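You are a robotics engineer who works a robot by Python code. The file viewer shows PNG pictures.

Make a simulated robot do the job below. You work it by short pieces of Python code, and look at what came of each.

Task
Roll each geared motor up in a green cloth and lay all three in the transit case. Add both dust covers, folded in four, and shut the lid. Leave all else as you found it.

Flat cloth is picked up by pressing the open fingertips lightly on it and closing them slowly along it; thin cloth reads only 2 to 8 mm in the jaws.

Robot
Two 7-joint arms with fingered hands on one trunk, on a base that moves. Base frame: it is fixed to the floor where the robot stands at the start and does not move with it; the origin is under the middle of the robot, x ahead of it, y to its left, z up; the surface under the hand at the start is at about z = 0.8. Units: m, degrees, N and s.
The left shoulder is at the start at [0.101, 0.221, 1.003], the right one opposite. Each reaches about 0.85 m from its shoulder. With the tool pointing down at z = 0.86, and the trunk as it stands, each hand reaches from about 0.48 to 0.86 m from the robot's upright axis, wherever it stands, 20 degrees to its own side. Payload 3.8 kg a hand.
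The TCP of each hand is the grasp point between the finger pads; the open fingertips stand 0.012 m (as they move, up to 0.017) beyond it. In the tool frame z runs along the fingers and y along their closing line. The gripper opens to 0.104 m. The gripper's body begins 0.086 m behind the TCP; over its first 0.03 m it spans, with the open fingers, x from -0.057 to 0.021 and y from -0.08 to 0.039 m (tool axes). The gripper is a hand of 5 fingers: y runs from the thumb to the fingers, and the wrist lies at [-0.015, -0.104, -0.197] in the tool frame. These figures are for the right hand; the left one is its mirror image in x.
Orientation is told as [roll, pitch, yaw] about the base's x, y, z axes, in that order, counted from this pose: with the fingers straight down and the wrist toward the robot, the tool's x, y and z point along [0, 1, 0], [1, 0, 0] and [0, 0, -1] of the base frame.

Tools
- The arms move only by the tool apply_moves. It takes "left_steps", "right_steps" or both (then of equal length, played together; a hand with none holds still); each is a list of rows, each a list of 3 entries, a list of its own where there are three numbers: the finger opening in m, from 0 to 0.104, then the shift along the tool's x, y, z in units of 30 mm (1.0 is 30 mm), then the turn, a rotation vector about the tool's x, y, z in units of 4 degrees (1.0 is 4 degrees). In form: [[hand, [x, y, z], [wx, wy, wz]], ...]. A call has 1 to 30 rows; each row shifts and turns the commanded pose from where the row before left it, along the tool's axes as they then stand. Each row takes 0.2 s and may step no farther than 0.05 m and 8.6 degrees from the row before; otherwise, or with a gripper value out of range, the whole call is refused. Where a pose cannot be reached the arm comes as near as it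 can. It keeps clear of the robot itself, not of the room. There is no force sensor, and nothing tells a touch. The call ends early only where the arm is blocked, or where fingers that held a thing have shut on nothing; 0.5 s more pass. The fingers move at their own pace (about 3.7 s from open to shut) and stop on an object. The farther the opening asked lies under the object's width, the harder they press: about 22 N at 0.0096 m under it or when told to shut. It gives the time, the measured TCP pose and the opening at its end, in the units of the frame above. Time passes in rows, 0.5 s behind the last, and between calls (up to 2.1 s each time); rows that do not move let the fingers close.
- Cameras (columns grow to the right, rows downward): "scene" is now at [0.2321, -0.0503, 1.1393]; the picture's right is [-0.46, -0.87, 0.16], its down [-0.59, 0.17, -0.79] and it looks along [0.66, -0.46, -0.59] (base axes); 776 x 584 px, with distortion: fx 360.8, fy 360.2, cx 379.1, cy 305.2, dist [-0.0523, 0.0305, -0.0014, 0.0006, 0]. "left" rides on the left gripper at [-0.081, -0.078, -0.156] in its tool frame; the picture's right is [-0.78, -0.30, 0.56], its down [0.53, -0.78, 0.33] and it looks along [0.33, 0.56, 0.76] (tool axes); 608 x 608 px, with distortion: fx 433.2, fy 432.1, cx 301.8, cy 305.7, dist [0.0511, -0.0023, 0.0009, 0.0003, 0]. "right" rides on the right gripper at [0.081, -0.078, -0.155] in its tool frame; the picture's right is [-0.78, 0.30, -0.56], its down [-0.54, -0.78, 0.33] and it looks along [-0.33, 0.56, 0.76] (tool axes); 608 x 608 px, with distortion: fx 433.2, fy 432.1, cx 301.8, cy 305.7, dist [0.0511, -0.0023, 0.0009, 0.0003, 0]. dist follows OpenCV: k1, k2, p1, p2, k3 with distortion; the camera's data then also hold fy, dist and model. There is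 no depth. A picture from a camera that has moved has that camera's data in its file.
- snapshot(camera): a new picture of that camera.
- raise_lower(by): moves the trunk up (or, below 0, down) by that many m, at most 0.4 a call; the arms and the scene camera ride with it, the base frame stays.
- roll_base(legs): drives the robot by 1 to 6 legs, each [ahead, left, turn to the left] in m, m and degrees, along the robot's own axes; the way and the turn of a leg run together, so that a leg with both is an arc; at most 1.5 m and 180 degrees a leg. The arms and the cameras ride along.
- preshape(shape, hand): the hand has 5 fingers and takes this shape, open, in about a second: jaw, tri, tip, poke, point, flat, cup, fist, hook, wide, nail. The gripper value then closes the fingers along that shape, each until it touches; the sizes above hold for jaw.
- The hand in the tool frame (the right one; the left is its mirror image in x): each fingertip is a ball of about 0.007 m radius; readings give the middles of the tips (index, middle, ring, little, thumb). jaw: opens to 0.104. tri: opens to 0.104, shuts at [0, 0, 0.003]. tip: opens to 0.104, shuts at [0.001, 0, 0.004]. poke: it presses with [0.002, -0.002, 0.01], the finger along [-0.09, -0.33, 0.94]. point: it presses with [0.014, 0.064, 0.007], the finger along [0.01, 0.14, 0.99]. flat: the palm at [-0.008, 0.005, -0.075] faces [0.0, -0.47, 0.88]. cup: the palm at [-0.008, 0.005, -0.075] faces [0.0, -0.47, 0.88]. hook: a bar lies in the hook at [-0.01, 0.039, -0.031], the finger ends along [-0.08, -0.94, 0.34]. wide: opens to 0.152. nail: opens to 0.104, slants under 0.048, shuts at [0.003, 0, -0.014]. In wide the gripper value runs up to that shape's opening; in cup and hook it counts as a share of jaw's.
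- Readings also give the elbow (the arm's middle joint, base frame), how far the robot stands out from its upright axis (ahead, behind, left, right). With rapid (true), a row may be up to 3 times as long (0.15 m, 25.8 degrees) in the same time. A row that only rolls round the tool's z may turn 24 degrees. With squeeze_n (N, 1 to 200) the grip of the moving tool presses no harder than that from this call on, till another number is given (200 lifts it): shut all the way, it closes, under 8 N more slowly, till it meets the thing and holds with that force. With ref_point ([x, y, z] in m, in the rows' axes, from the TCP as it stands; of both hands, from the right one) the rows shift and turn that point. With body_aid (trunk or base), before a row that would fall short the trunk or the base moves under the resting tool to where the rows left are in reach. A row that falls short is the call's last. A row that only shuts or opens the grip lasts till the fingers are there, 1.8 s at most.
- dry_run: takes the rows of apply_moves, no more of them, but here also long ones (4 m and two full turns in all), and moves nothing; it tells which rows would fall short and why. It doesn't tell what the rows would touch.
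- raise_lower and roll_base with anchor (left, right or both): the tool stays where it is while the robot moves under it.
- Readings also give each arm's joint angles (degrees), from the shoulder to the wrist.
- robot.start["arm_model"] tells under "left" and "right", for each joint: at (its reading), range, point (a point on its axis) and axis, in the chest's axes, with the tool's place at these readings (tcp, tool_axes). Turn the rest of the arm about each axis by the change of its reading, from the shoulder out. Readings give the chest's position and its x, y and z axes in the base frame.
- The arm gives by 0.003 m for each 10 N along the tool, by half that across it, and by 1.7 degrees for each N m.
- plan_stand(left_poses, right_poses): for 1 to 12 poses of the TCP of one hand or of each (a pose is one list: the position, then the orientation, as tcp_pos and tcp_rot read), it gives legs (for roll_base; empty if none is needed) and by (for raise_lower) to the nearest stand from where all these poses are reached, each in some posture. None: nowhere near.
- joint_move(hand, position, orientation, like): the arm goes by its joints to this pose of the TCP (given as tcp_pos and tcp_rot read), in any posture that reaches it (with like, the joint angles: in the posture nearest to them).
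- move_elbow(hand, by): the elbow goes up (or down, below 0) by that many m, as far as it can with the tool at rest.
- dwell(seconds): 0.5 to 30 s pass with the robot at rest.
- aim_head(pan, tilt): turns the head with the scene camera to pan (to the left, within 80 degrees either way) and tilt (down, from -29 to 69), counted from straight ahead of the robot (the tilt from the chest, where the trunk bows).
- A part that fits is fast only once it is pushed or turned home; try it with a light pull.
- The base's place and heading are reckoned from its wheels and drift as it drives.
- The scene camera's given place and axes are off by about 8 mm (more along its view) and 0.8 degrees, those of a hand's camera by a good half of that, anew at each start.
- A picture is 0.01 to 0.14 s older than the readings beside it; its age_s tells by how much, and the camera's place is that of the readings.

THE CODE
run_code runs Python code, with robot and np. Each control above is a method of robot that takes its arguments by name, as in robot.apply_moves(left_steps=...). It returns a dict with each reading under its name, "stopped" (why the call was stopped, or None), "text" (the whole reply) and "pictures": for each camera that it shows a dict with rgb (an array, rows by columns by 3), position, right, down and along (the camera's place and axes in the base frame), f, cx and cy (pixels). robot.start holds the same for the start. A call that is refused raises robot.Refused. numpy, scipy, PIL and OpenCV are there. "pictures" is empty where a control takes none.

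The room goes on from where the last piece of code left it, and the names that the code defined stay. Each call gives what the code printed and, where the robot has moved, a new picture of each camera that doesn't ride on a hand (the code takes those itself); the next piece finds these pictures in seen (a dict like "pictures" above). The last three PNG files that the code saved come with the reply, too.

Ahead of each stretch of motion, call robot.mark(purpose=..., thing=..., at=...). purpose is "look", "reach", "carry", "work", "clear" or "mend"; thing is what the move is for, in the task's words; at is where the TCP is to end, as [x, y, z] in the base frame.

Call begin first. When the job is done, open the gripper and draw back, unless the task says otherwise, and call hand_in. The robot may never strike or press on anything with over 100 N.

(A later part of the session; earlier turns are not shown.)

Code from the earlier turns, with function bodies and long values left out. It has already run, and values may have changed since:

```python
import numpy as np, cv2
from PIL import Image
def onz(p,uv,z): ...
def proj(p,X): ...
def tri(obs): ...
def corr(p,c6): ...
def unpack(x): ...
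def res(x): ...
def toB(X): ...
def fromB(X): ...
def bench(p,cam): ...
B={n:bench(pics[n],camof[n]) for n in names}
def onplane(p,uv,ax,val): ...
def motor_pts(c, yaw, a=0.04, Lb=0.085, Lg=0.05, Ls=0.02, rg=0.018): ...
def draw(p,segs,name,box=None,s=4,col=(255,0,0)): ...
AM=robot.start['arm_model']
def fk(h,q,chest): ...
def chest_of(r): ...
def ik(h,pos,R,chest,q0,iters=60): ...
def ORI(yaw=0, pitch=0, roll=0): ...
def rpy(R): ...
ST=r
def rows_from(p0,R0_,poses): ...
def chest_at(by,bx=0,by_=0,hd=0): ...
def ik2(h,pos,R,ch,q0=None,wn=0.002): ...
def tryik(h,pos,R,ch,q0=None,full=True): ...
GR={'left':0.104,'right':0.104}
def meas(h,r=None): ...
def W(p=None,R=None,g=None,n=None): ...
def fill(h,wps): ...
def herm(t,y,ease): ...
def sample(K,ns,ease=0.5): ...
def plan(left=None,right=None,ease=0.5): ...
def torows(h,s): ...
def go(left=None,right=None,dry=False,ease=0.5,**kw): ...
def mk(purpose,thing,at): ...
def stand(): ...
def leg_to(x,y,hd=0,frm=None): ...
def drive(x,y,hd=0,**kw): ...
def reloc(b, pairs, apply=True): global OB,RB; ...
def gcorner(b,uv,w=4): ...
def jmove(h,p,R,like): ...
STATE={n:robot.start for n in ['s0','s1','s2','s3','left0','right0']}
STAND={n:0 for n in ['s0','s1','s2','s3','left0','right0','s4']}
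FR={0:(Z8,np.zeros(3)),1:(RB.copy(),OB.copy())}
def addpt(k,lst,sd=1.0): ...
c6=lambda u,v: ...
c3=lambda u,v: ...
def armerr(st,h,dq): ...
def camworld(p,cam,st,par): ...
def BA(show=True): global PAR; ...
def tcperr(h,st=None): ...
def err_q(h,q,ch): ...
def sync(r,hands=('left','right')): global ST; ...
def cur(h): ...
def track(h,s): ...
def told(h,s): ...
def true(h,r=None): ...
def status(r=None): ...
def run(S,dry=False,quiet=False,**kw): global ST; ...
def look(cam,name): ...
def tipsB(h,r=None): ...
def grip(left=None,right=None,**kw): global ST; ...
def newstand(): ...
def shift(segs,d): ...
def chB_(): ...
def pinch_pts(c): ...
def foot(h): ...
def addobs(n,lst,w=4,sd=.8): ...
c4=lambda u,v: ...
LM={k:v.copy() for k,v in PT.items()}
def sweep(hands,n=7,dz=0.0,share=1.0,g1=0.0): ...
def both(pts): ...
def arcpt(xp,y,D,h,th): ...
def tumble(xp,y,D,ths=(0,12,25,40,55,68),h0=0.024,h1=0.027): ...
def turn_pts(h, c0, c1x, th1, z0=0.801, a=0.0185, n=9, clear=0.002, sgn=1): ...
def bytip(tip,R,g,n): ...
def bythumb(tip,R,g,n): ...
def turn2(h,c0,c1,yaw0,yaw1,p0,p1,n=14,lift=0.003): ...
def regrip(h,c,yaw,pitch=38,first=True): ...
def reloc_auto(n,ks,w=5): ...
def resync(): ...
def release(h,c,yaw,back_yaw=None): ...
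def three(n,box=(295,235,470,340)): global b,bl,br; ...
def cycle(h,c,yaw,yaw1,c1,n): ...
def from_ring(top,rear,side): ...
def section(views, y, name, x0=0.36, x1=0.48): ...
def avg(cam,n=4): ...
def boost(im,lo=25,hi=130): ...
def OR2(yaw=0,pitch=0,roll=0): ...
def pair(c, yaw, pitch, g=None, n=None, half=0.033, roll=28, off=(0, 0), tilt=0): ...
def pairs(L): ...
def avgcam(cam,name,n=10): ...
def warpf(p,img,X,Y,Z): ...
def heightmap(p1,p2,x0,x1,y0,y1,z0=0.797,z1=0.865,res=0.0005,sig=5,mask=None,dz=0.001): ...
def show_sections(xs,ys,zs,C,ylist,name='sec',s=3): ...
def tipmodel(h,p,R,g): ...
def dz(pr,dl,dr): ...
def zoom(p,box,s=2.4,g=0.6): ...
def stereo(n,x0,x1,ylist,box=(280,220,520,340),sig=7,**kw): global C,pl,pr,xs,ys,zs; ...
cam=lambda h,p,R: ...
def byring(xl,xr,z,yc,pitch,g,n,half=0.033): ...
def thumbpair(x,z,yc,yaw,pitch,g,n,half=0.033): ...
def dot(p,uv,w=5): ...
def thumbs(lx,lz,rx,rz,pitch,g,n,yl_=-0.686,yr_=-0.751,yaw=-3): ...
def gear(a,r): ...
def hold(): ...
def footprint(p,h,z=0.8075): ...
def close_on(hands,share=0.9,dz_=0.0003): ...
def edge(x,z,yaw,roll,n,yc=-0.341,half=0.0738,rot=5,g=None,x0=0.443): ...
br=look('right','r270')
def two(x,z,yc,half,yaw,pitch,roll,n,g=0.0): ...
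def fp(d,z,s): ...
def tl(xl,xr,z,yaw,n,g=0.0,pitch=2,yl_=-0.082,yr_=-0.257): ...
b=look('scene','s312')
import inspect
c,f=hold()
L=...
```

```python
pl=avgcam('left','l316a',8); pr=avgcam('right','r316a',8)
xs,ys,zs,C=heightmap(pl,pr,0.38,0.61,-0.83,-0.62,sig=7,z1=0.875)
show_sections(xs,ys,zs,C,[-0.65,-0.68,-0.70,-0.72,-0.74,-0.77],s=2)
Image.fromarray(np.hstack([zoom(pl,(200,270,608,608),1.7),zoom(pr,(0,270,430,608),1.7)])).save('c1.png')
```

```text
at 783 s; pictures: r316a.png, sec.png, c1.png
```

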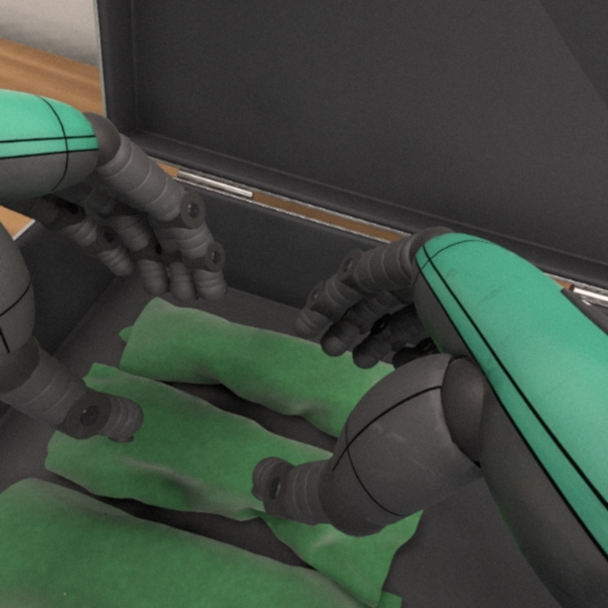

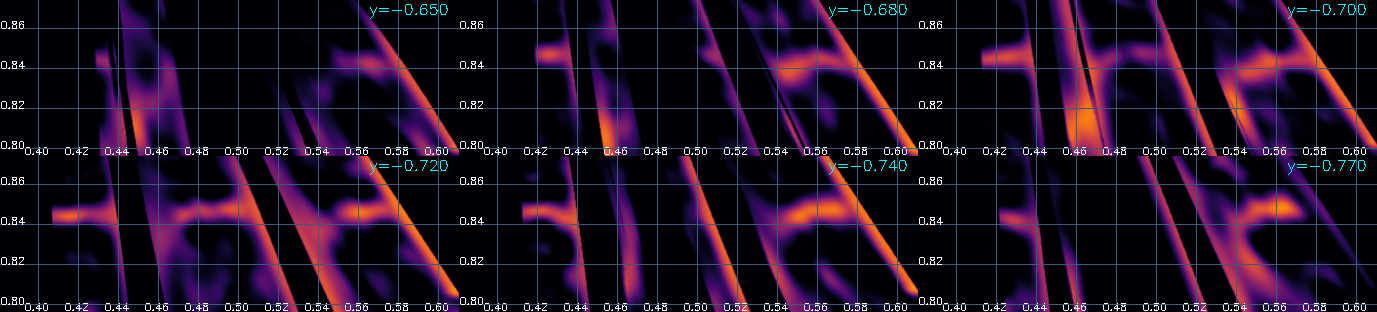

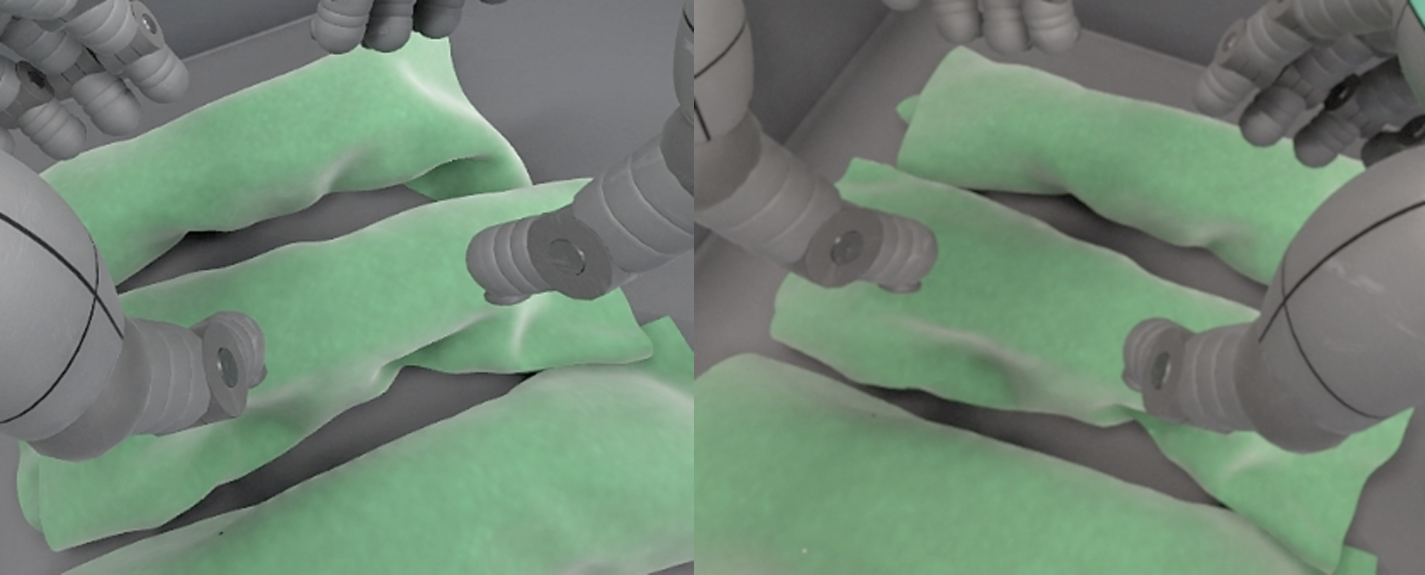

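```python
print([k for k in B.keys()][-60:])
def best_views(P,n=8):
    out=[]
    for k,q in B.items():
        if not isinstance(q,dict) or 'rgb' not in q: continue
        try: uv=proj(q,P)
        except: continue
        H_,W_=q['rgb'].shape[:2]
        if 40<uv[0]<W_-40 and 40<uv[1]<H_-40:
            d=np.linalg.norm(q['position']-P); out.append((d/q['f'],k,round(d,2),uv.round(0),q['position'].round(2)))
    out.sort(key=lambda t:t[0]); return out[:n]
for P in ([0.78,-0.05,0.81],[0.78,0.22,0.81]):
    for o in best_views(np.array(P),14): print(o[1:])
    print()
```

```text
['r299a', 'l299', 'r299', 's299', 'l300a', 'r300a', 's300a', 'l301', 'r301', 's301', 'l302', 'r302', 's302', 'l303a', 'r303a', 'l303', 'r303', 's303', 's304', 'l304a', 'r304a', 'l304', 'r304', 'l305', 'r305', 's305', 'l306', 'r306', 's306', 'l307a', 'r307a', 'l307', 'r307', 's307', 's308', 'l309a', 'r309a', 'l309', 'r309', 's309', 'l310', 'r310', 's310', 'l311', 'r311', 's311', 's312', 'l312', 'r312', 'l313', 'r313', 's313', 'l314', 'r314', 's314', 'l315', 'r315', 's315', 'l316a', 'r316a']
('r7', np.float64(0.32), array([322., 174.]), array([ 0.67, -0.31,  0.97]))
('r9', np.float64(0.37), array([288.,  94.]), array([ 0.48, -0.19,  0.98]))
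('l279', np.float64(0.38), array([ 94., 346.]), array([ 0.46, -0.02,  1.02]))
('l279a', np.float64(0.38), array([ 94., 346.]), array([ 0.46, -0.02,  1.02]))
('r5', np.float64(0.41), array([334., 286.]), array([ 0.56, -0.32,  1.03]))
('r8', np.float64(0.43), array([382., 192.]), array([ 0.69, -0.44,  0.94]))
('l288', np.float64(0.43), array([112., 455.]), array([ 0.42, -0.05,  1.04]))
('l288a', np.float64(0.43), array([112., 455.]), array([ 0.42, -0.05,  1.04]))
('r2', np.float64(0.43), array([436., 208.]), array([ 0.58, -0.41,  0.94]))
('r38', np.float64(0.43), array([311.,  75.]), array([ 0.38, -0.02,  0.97]))
('r275', np.float64(0.43), array([237.,  45.]), array([ 0.4 , -0.11,  1.02]))
('l289', np.float64(0.45), array([156., 440.]), array([ 0.42, -0.06,  1.08]))
('l281', np.float64(0.46), array([143., 206.]), array([ 0.38, -0.22,  0.96]))
('l285a', np.float64(0.46), array([ 70., 353.]), array([ 0.38, -0.05,  1.03]))

('l6', np.float64(0.28), array([448., 423.]), array([0.64, 0.19, 1.04]))
('l5', np.float64(0.28), array([452., 418.]), array([0.64, 0.19, 1.04]))
('l9', np.float64(0.28), array([369., 332.]), array([0.59, 0.15, 1.02]))
('l22', np.float64(0.42), array([123., 258.]), array([0.39, 0.16, 0.96]))
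('l10', np.float64(0.46), array([253., 164.]), array([0.37, 0.12, 0.97]))
('l25', np.float64(0.46), array([193.,  90.]), array([0.39, 0.12, 1.03]))
('l23', np.float64(0.46), array([219., 119.]), array([0.36, 0.12, 0.97]))
('r20', np.float64(0.46), array([229., 263.]), array([0.34, 0.29, 0.92]))
('l239', np.float64(0.47), array([175., 131.]), array([0.34, 0.24, 0.97]))
('l45', np.float64(0.47), array([221.,  43.]), array([0.35, 0.11, 0.97]))
('l29', np.float64(0.48), array([260.,  60.]), array([0.37, 0.11, 1.02]))
('l51', np.float64(0.48), array([185., 105.]), array([0.34, 0.13, 0.97]))
('l50', np.float64(0.48), array([185., 105.]), array([0.34, 0.13, 0.96]))
('left0', np.float64(0.48), array([285., 198.]), array([0.44, 0.07, 1.12]))
at 783 s; pictures: none, as the robot has not moved
```

```python
def around(q,P,r=0.15,size=600,g=0.75):
    uv=proj(q,np.array(P,float)); d=np.linalg.norm(q['position']-P); h=int(r/d*q['f'])
    u0,v0=int(uv[0])-h,int(uv[1])-h
    im=np.zeros((2*h,2*h,3),np.uint8); H_,W_=q['rgb'].shape[:2]
    a0,a1,c0,c1=max(0,v0),min(H_,v0+2*h),max(0,u0),min(W_,u0+2*h)
    im[a0-v0:a1-v0,c0-u0:c1-u0]=q['rgb'][a0:a1,c0:c1]
    im=np.clip((im/255.)**g*255*1.05,0,255).astype(np.uint8)
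    s=size/(2*h); im=cv2.resize(im,(size,size),interpolation=cv2.INTER_CUBIC)
    st=20 if s>2.5 else 50
    for u in range((u0//st+1)*st,u0+2*h,st):
        cv2.line(im,(int((u-u0+.5)*s),0),(int((u-u0+.5)*s),6),(255,255,0),1); cv2.putText(im,str(u),(int((u-u0)*s)-10,18),0,0.35,(255,255,0),1)
    for v in range((v0//st+1)*st,v0+2*h,st):
        cv2.line(im,(0,int((v-v0+.5)*s)),(6,int((v-v0+.5)*s)),(255,255,0),1); cv2.putText(im,str(v),(8,int((v-v0+.5)*s)+4),0,0.35,(255,255,0),1)
    return im
def sheet(names,P,name,r=0.15,size=600,cols=3,g=0.75):
    ims=[]
    for k in names:
        q=B[k] if isinstance(k,str) else k
        im=around(q,P,r,size,g); cv2.putText(im,k if isinstance(k,str) else '',(size-90,size-10),0,0.6,(0,255,255),1); ims.append(im)
    while len(ims)%cols: ims.append(ims[0]*0)
    Image.fromarray(np.vstack([np.hstack(ims[i:i+cols]) for i in range(0,len(ims),cols)])).save(name+'.png')
sheet(['r7','r9','l279a','r5','l288a','l289'],[0.77,-0.05,0.81],'c0')
sheet(['l6','l5','l9','l22','l239','left0'],[0.78,0.22,0.81],'c1',r=0.16)
```

```text
at 783 s; pictures: c0.png, c1.png
```

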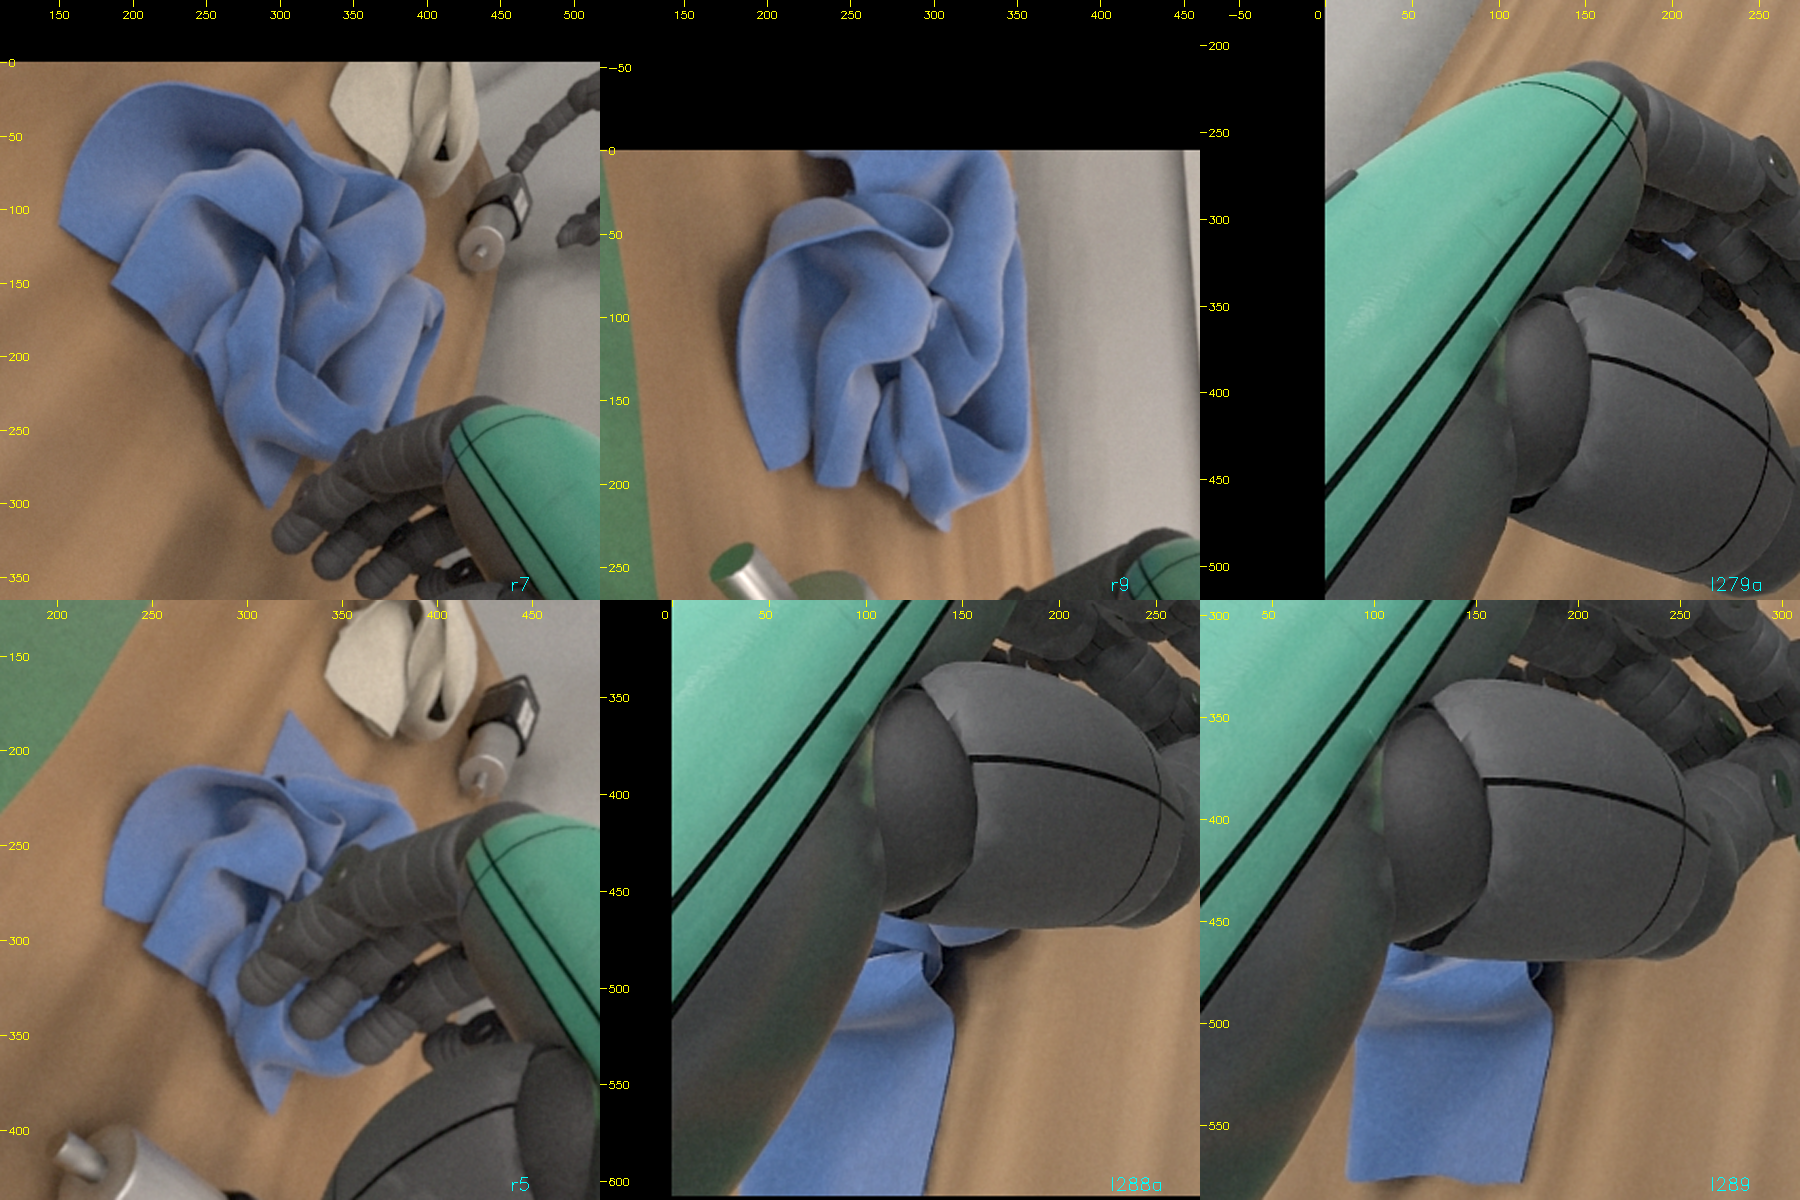

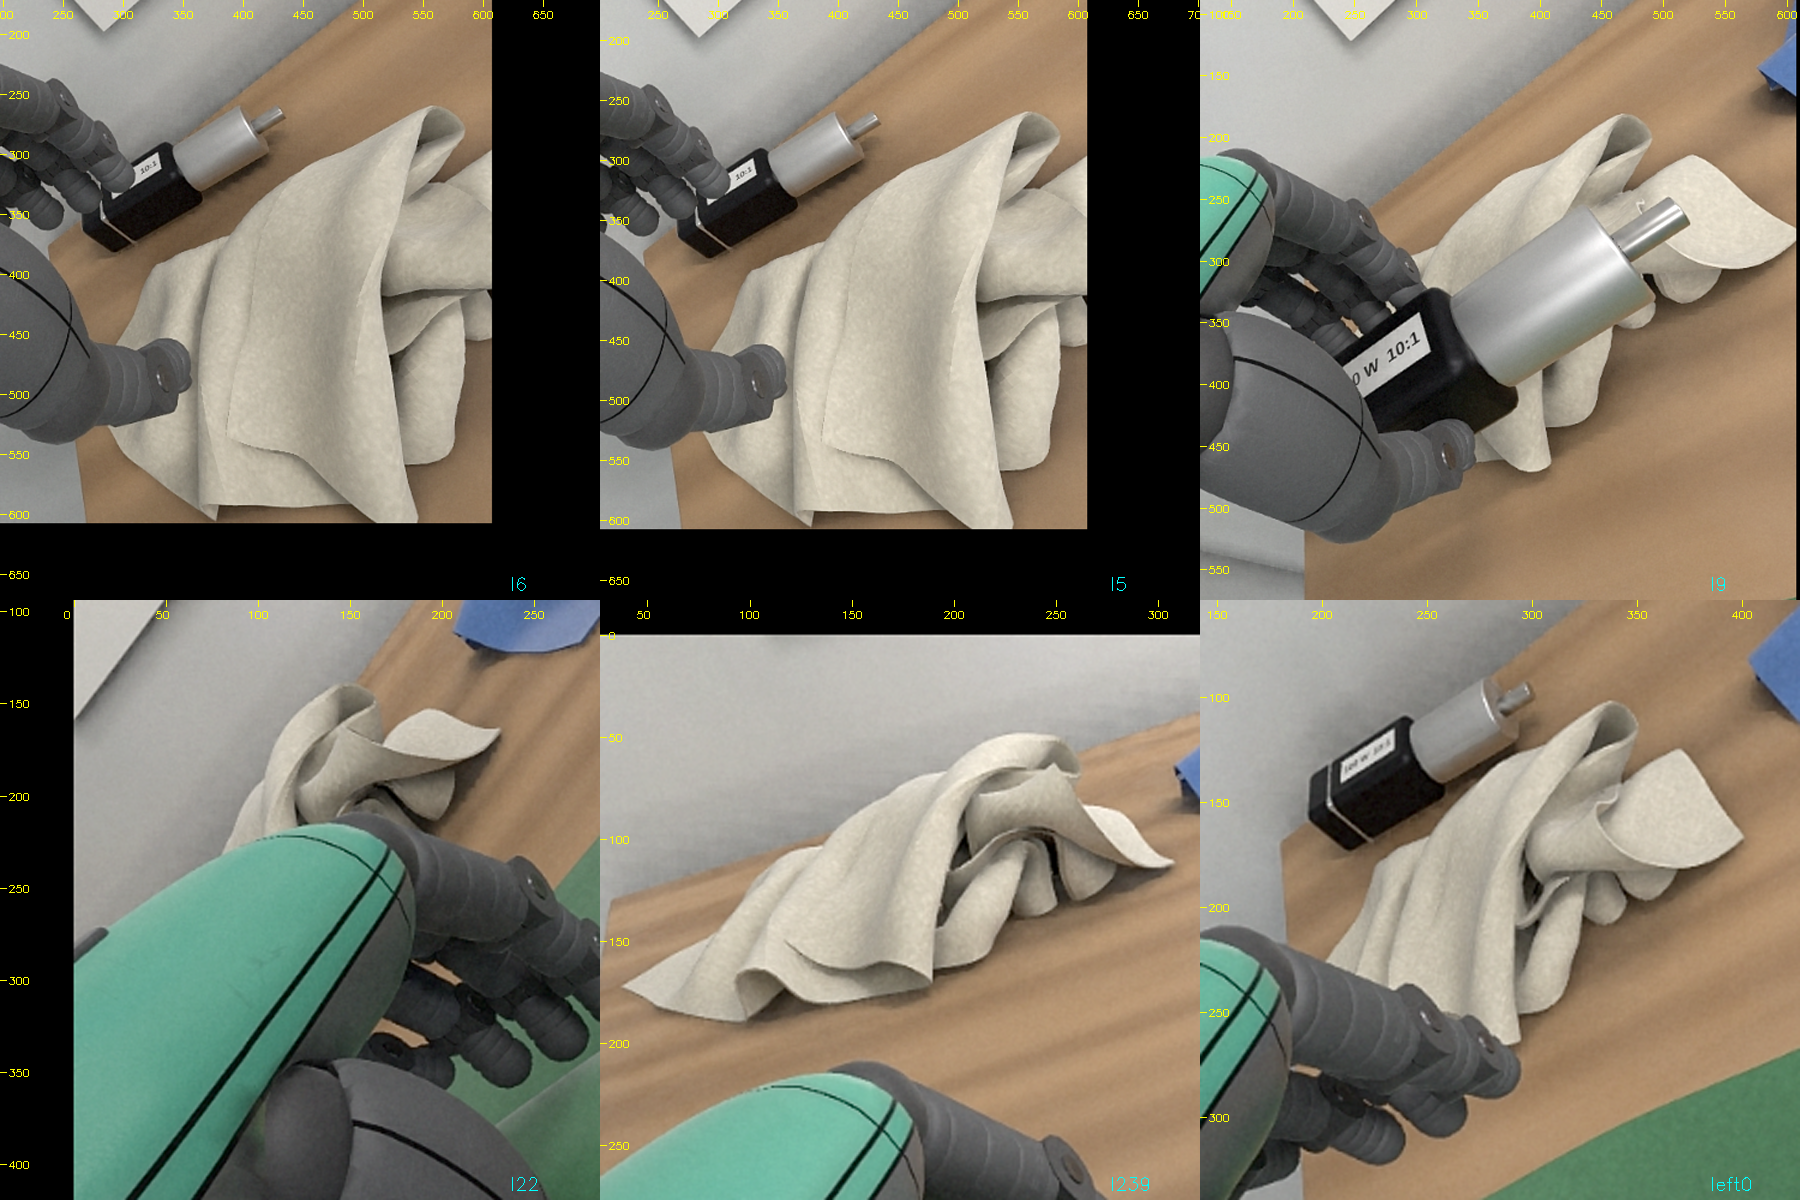

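```python
print(stand())
print({k:v for k,v in ST.items() if k not in ('text','pictures')})
```

```text
(array([-0.0410721 , -0.57823025]), np.float64(-0.332423113795441))
{'stopped': None, 'time_s': 783.0, 'left_tcp_pos': [0.3901, -0.7456, 0.9603], 'left_tcp_rot': [-27.9, -4.0, -8.8], 'left_width': 0.0551, 'left_shape': 'jaw', 'left_fingertips': [[-0.006, 0.0353, 0.0045], [0.0111, 0.035, 0.0044], [0.0288, 0.0355, 0.0001], [0.0419, 0.0372, -0.0119], [-0.0005, -0.0355, 0.0033]], 'left_joint angles': [84.1, 23.6, -96.6, 97.4, 36.7, -51.2, 102.5], 'left_elbow': [0.2279, -0.3049, 1.1772], 'right_tcp_pos': [0.3771, -0.8192, 0.951], 'right_tcp_rot': [28.1, -4.1, -8.5], 'right_width': 0.0551, 'right_shape': 'jaw', 'right_fingertips': [[0.0058, 0.0345, 0.0042], [-0.0106, 0.0344, 0.0036], [-0.0275, 0.0359, 0.0005], [-0.0423, 0.0381, -0.0123], [0.0007, -0.0352, 0.0022]], 'right_joint angles': [91.4, 66.6, -106.9, 109.8, 58.0, -26.7, 70.2], 'right_elbow': [-0.024, -1.0649, 1.2131], "left joints allow a turn about the tool's z of": [140.0, -120.0], "right joints allow a turn about the tool's z of": [150.0, -10.0], 'trunk travel left (down, up)': [-0.302, 0.155], 'robot x, y, heading': [-0.119, -0.5633, -8.9], 'stands out': [0.59, 0.36, 0.37, 0.55], 'chest position': [-0.1302, -0.5651, 1.2301], 'chest axes': [[0.9864, -0.1511, -0.0652], [0.1514, 0.9885, 0.0001], [0.0645, -0.01, 0.9979]], 'head pan, tilt': [-0.1, 52.0]}
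at 783 s; pictures: none, as the robot has not moved
```

```python
print(type(FR), len(FR))
seen_=None
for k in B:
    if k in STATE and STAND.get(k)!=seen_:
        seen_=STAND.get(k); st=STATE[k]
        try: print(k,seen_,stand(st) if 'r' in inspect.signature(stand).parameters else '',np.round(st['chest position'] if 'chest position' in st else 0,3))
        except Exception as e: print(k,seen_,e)
print(ST['text'])
```

```text
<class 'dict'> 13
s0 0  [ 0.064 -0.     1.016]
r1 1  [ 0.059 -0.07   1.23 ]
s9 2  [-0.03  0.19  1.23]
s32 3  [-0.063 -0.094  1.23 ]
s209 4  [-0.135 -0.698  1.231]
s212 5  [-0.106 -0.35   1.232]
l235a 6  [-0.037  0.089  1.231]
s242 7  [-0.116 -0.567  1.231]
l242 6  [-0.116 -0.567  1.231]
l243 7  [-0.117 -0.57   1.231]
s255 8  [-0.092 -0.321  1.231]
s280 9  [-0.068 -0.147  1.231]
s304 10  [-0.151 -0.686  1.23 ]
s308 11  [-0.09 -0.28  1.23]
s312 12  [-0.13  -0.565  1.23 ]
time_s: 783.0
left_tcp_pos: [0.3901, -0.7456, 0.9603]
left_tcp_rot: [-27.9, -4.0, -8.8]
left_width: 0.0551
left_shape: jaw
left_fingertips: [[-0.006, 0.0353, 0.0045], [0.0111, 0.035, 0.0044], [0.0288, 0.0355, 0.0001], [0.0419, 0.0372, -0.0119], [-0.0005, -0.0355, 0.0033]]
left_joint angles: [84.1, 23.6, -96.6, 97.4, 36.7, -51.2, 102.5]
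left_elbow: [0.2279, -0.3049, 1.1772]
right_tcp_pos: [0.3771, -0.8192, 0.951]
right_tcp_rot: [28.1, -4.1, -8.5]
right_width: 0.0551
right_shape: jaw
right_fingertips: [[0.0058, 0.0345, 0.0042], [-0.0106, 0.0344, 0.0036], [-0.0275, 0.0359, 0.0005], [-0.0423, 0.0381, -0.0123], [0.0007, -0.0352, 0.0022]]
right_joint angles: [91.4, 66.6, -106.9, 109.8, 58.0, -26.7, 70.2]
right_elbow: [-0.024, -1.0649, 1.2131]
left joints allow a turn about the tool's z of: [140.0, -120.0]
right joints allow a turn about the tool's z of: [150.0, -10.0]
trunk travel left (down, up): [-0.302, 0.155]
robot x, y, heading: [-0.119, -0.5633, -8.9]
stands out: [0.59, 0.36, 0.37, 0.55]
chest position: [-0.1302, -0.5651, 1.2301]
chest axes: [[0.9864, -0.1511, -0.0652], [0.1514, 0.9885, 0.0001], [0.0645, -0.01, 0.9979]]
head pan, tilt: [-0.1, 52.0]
at 783 s; pictures: none, as the robot has not moved
```

```python
print('C1',tri([(B['r7'],(150,110)),(B['r9'],(200,191)),(B['r5'],(224,281))]))
print('C1b',tri([(B['r7'],(184,150)),(B['r9'],(229,200)),(B['r5'],(245,304))]))
print('C2',tri([(B['r7'],(308,38)),(B['r5'],(321,179))]), onz(B['r5'],(321,179),0.803))
print('C3',tri([(B['r7'],(292,303)),(B['r9'],(308,228)),(B['r5'],(312,388))]))
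print('K1',tri([(B['l22'],(231,165)),(B['l239'],(308,112)),(B['left0'],(400,166))]))
print('K2',onz(B['l239'],(38,172),0.803))
print('K3',tri([(B['l6'],(387,535)),(B['l239'],(117,149))]))
ql=np.array(ST['left_joint angles']); qr=np.array(ST['right_joint angles'])
for by in (0.2,0.12,0.05):
    ch=chest_at(by,0.08,-0.05)
    print('by',by)
    for yaw in (0,30,45,60,80):
        print(yaw,' '.join(tryik('right',[x,-0.13,0.811],ORI(yaw,1),ch,qr,False) for x in np.arange(0.36,0.80,0.04)),'|',' '.join(tryik('right',[x,-0.22,0.811],ORI(yaw,1),ch,qr,False) for x in np.arange(0.36,0.80,0.04)))
print(np.arange(0.36,0.80,0.04))
```

```text
C1 (array([ 0.6801, -0.1324,  0.8009]), [array([-0.3,  1.4]), array([0.9, 0.2]), array([-0.3, -1.1])])
C1b (array([ 0.7025, -0.1358,  0.804 ]), [array([-0.3,  2. ]), array([1.4, 0.1]), array([-0.8, -1.7])])
C2 (array([0.7177, 0.0437, 0.8052]), [array([-0.9,  0.1]), array([ 0.7, -0.1])]) [0.71849104 0.04602333 0.803     ]
C3 (array([ 0.8059, -0.147 ,  0.8011]), [array([-1.4, -0.8]), array([ 0.8, -1.2]), array([-0.1,  1.4])])
K1 (array([0.7387, 0.0995, 0.8013]), [array([-0.9, -1.4]), array([-1.7,  0.5]), array([1.9, 0.6])])
K2 [0.80982448 0.3551989  0.803     ]
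K3 (array([0.737 , 0.2733, 0.8264]), [array([ 1.6, -0.5]), array([-1.1, -0.1])])
by 0.2
0   9  13  19  25  32  40  48  54  49  41  33   - |   3   8  14  20  27  35  44  53  61  54  45  10
30   7  13  19  25  33  41  50  59  53  45  31   - |   5  11  17  24  31  40  49  59  62  55  35   -
45   9  15  21  28  36  45  55  59  52  43   -   - |   8  14  21  28  36  44  54  65  59  46   -   -
60  12  18  25  33  41  50  49  45  49  29   -   - |  12  18  25  33  41  51  61  55  50  28   -   -
80  18  24  32  40  49  50  52  24  32   -   -   - |  18  25  33  41  50  56  43  32  31   -   -   -
by 0.12
0   -   -   3  10  17  24  32  41  48  52  45  37 |   -   -   -   4  12  20  28  37  47  54  58  48
30   -   -   3  10  17  25  34  43  54  56  48  38 |   -   -   1   8  16  24  32  42  52  64  59  46
45   -   -   5  13  21  29  38  48  57  54  47  29 |   -   -   5  12  20  28  37  47  58  65  55  31
60   -   2   9  17  25  34  44  54  60  52  41   - |   -   3  10  17  26  34  44  54  65  59  42   -
80   1   9  16  24  33  28  48  56  51  44   -   - |   2   9  17  25  34  43  38  43  45  43   -   -
by 0.05
0   -   -   -   -   7  14  22  31  40  42  45  45 |   -   -   -   -   1   9  18  27  36  46  48  51
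30   -   -   -   -   7  15  24  33  43  53  55  48 |   -   -   -   -   5  14  22  31  41  52  62  58
45   -   -   -   2  10  19  28  37  47  59  54  46 |   -   -   -   2  10  18  27  37  47  58  61  55
60   -   -   -   7  15  24  33  43  54  57  51  41 |   -   -   -   7  15  24  33  43  54  56  56  40
80   -   -   6  14  23  32  42  53  55  50  41   - |   -   -   7  15  24  33  43  49  49  46  37   -
[0.36 0.4  0.44 0.48 0.52 0.56 0.6  0.64 0.68 0.72 0.76 0.8 ]
at 783 s; pictures: none, as the robot has not moved
```

```python
mk('reach','dust cover (blue)',[0.607,-0.18,0.955])
drive(0.078,-0.045,0)
three(317,(250,120,530,290))
status()
```

```text
stand (array([ 0.07180095, -0.05608823]), np.float64(-0.43242311379544063)) None 786.3
left B [ 0.6    -0.1604  0.9559] lag [0. 0. 0.] ang 0.0 w 0.0551 q [ 84  24 -97  97  37 -51 103] elb [0.38 0.25 1.18]
right B [ 0.6001 -0.2263  0.954 ] lag [0. 0. 0.] ang 0.0 w 0.0551 q [  91   67 -107  110   58  -27   70] elb [ 0.24 -0.53  1.21]
t 786.3 stopped None
at 786 s; pictures: scene, s317.png, c0.png, c1.png
```

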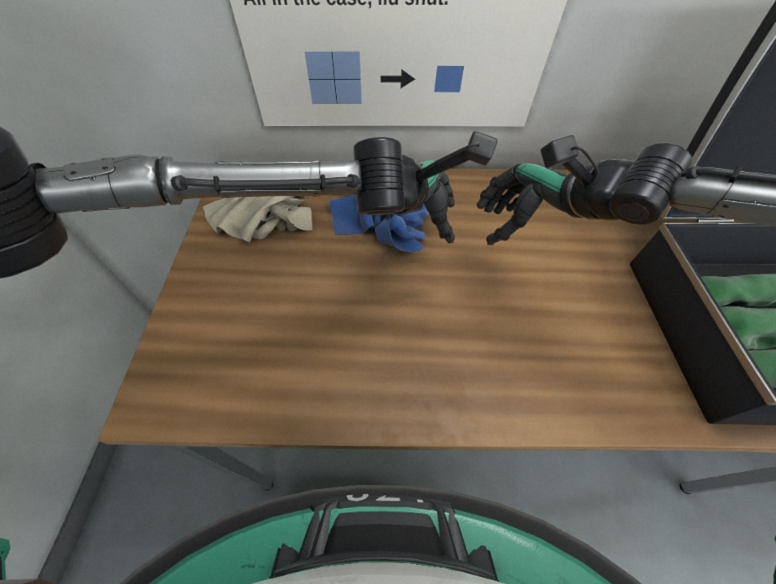

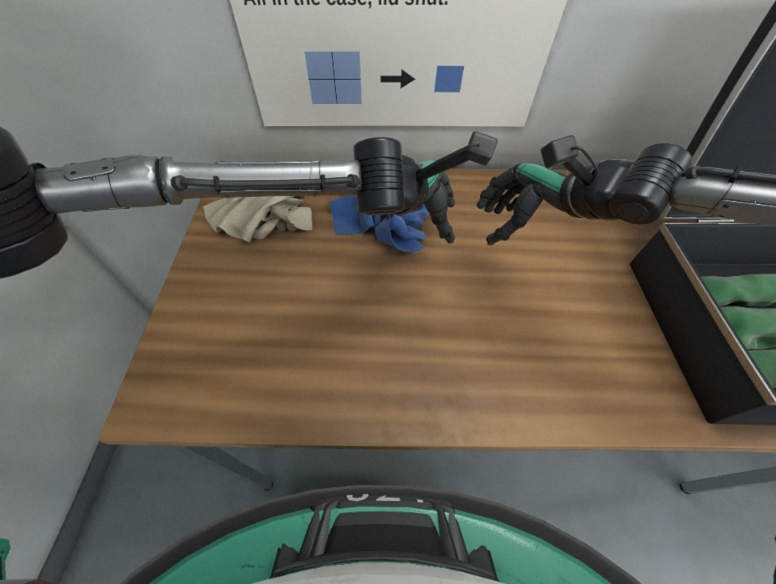

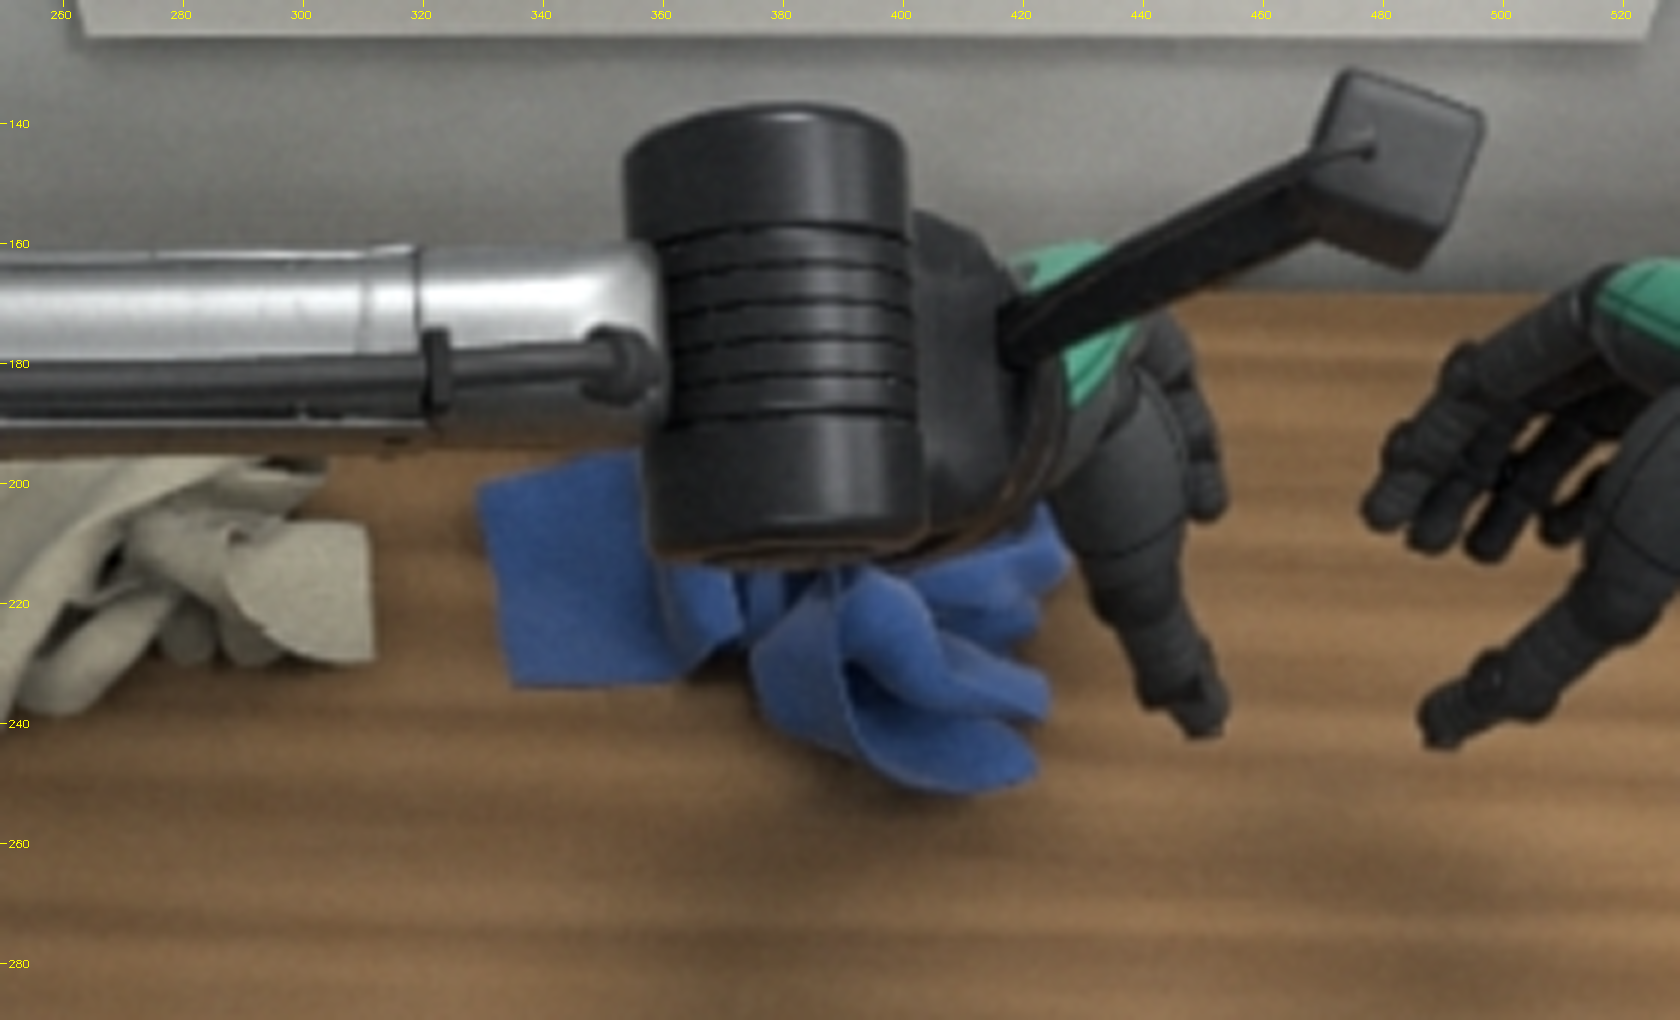

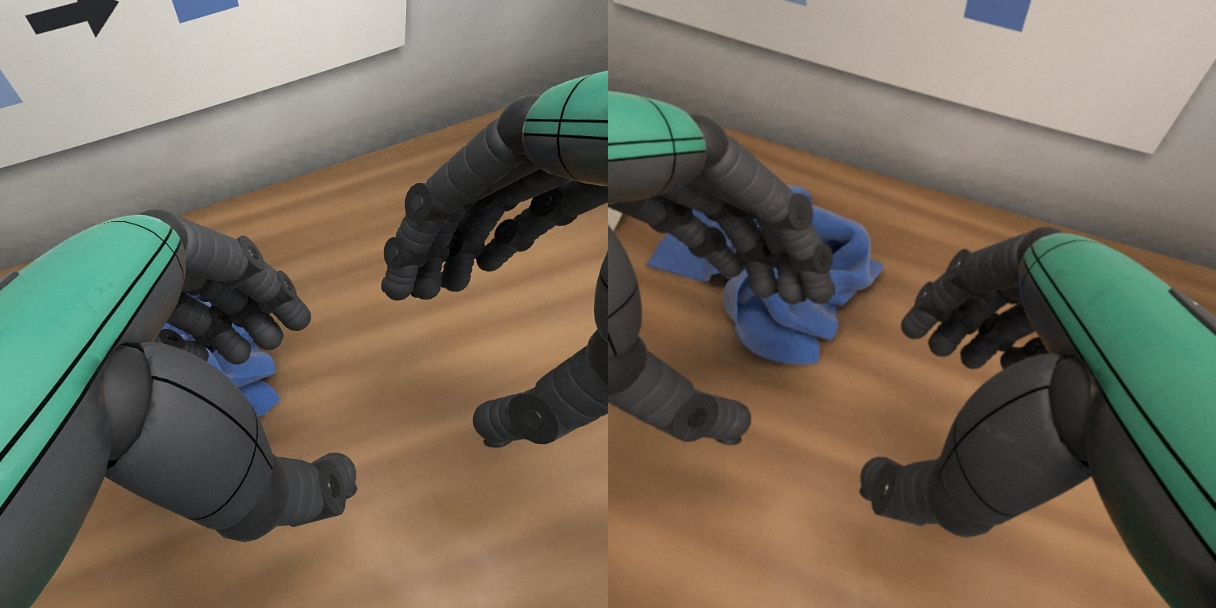

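```python
print(LM.keys())
pp=reloc_auto('s317',['Knl','pbl','pbr','tfl'],w=5)
print(stand())
three(318,(310,170,450,270))
print(onz(b,(335,234),0.803),onz(b,(423,248),0.803),onz(b,(312,229),0.803))
print(tri([(b,(423,248)),(br,(815-608,363))]),tri([(b,(335,234)),(br,(647-608,264))]))
status()
```

```text
dict_keys(['Afl', 'Afr', 'Bfl', 'Bfr', 'Cfl', 'Cfr', 'Cnr', 'Cnl', 'Bnr', 'Bnl', 'Anr', 'Anl', 'pbr', 'pbl', 'm2a', 'm2b', 'm2c', 'm2d', 'm1a', 'm3tip', 'm3l', 'tfl', 'Knl', 'Knr'])
['pbl', 'pbr']
reloc mm [3.6 1.9] deg 0.37 res [ 0.2  0.1 -0.2  0.1]
(array([ 0.07535889, -0.05482765]), np.float64(-0.059983457559360076))
[0.72085525 0.0466131  0.803     ] [ 0.68329517 -0.13637683  0.803     ] [0.73526373 0.09705329 0.803     ]
(array([ 0.6815, -0.1365,  0.8043]), [array([0.2, 0.2]), array([-0.2, -0.6])]) (array([0.7258, 0.0477, 0.7988]), [array([-0.1, -0.2]), array([0.1, 0.6])])
left B [ 0.6042 -0.1557  0.9559] lag [0. 0. 0.] ang 0.0 w 0.0551 q [ 84  24 -97  97  37 -51 103] elb [0.38 0.26 1.18]
right B [ 0.6048 -0.2216  0.954 ] lag [0. 0. 0.] ang 0.0 w 0.0551 q [  91   67 -107  110   58  -27   70] elb [ 0.25 -0.53  1.21]
t 786.3 stopped None
at 786 s; pictures: s318.png, c0.png, c1.png
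```

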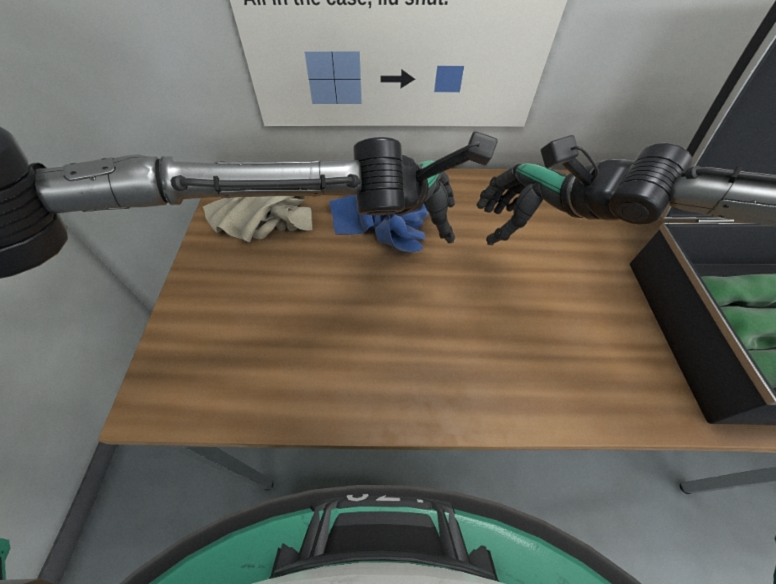

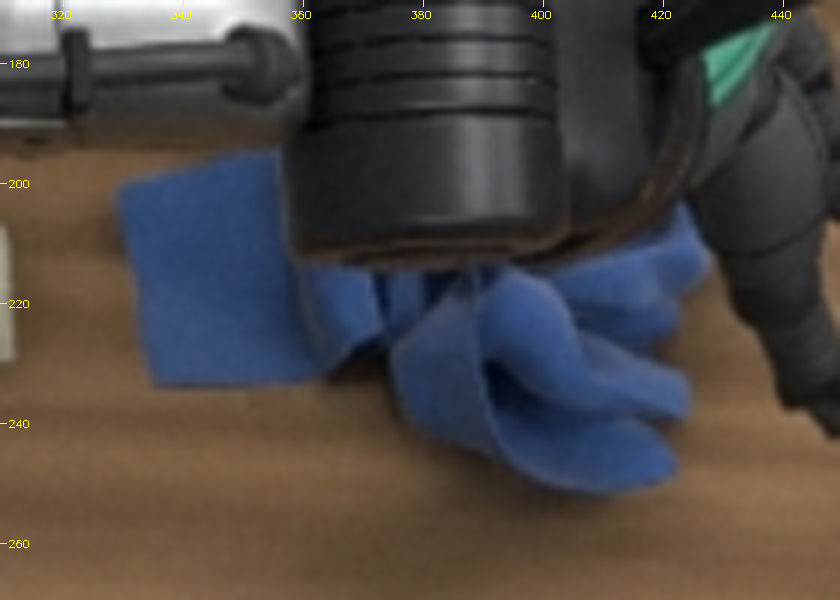

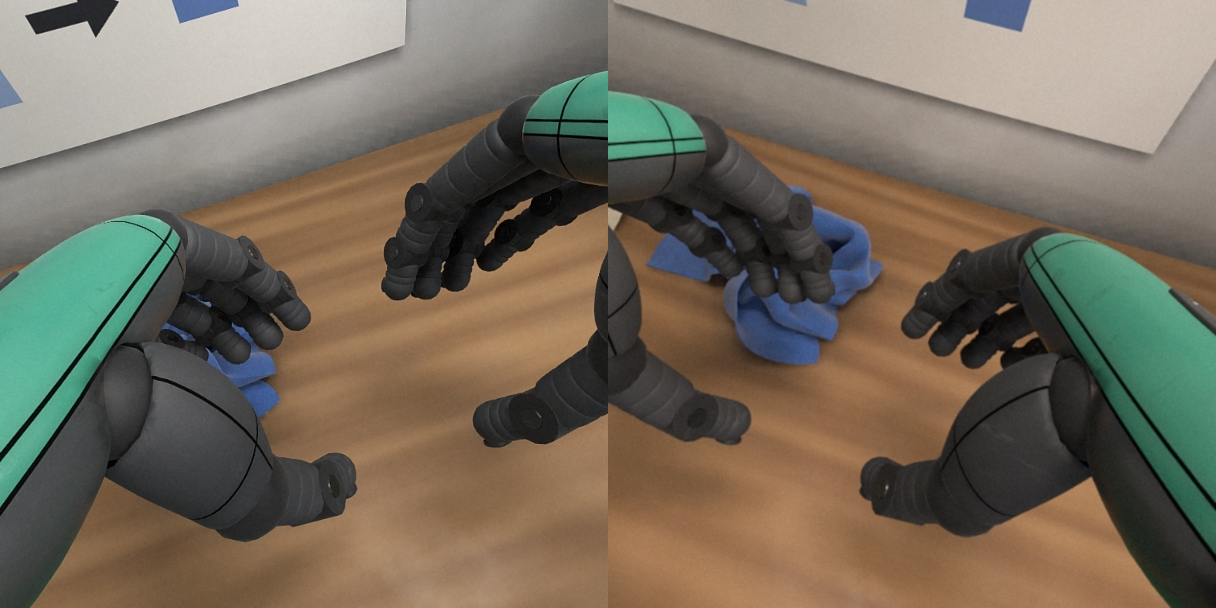

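```python
mk('reach','dust cover (blue)',[0.70,-0.045,0.885])
r=robot.raise_lower(by=-0.07); sync(r); status()
L=[(W([0.635,-0.06,0.905],ORI(-35,2,-12),0.045,None),W([0.635,-0.19,0.895],ORI(35,2,12),0.04,None)),
   (W([0.705,0.03,0.885],ORI(-72,1),0.038,None),W([0.665,-0.135,0.885],ORI(72,1),0.034,None))]
S=plan(**pairs(L)); ok=run(S,dry=True)
for i in range(len(S['left'])): print(round(np.linalg.norm(cam('left',*S['left'][i][:2])-cam('right',*S['right'][i][:2])),3),end=' ')
```

```text
left B [ 0.6044 -0.158   0.8907] lag [0. 0. 0.] ang 0.0 w 0.0551 q [ 50  16 -56 102  20 -70  72] elb [0.33 0.22 0.95]
right B [ 0.6051 -0.2216  0.8864] lag [0. 0. 0.] ang 0.0 w 0.0551 q [ 53  68 -58 114  57 -40  58] elb [ 0.23 -0.54  1.07]
t 787.8 stopped None
12 rows: every row is in reach
0.076 0.088 0.104 0.119 0.135 0.148 0.17 0.191 0.212 0.233 0.253 0.271
at 788 s; pictures: scene
```

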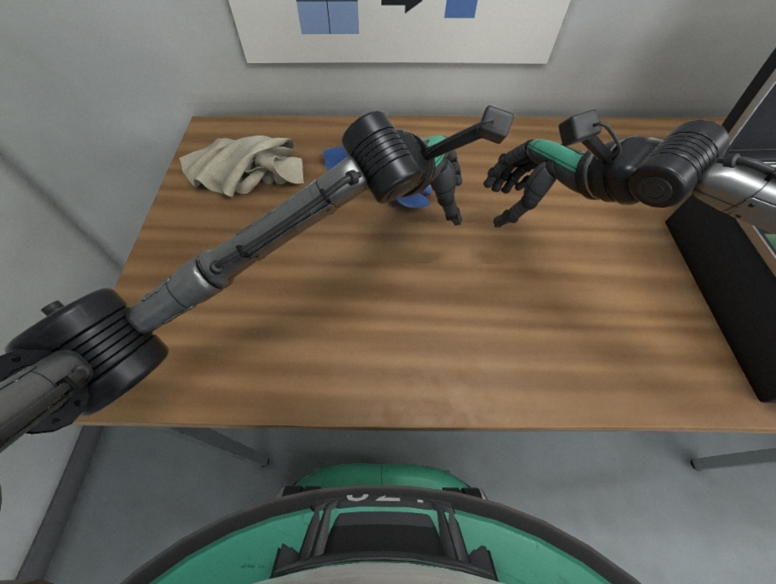

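```python
def elbows(S):
    ch=chest_of(ST); rng={h:np.array(AM[h]['range']) for h in S}
    for h in S:
        T=track(h,S[h]); E=np.array([toB(fk(h,q,ch)[2][3]) for q,_ in T]); Q=np.array([q for q,_ in T])
        m=np.minimum(Q-rng[h][:,0],rng[h][:,1]-Q)
        print(h,'elbow zmin',E[:,2].min().round(2),'end',E[-1].round(2),'margin',m.min().round(0),'j',m.min(0).argmin(),'qend',Q[-1].round(0))
elbows(S)
run(S)
three(319,(290,100,480,230))
```

```text
left elbow zmin 0.96 end [0.38 0.26 1.05] margin 40.0 j 1 qend [ 72.  23. -54.  60.  84. -72. -48.]
right elbow zmin 1.06 end [ 0.37 -0.41  1.06] margin 31.0 j 3 qend [ 73.  34. -64.  76.  91. -65. -40.]
left B [0.7054 0.0307 0.8833] lag [ 0.4  0.8 -1.7] ang 0.2 w 0.0389 q [ 71  23 -51  60  83 -73 -49] elb [0.38 0.26 1.05]
right B [ 0.6657 -0.1352  0.8839] lag [ 0.6 -0.2 -1.2] ang 0.4 w 0.034 q [ 73  34 -64  75  91 -64 -41] elb [ 0.36 -0.42  1.06]
t 790.6 stopped None
at 791 s; pictures: scene, s319.png, c0.png, c1.png
```

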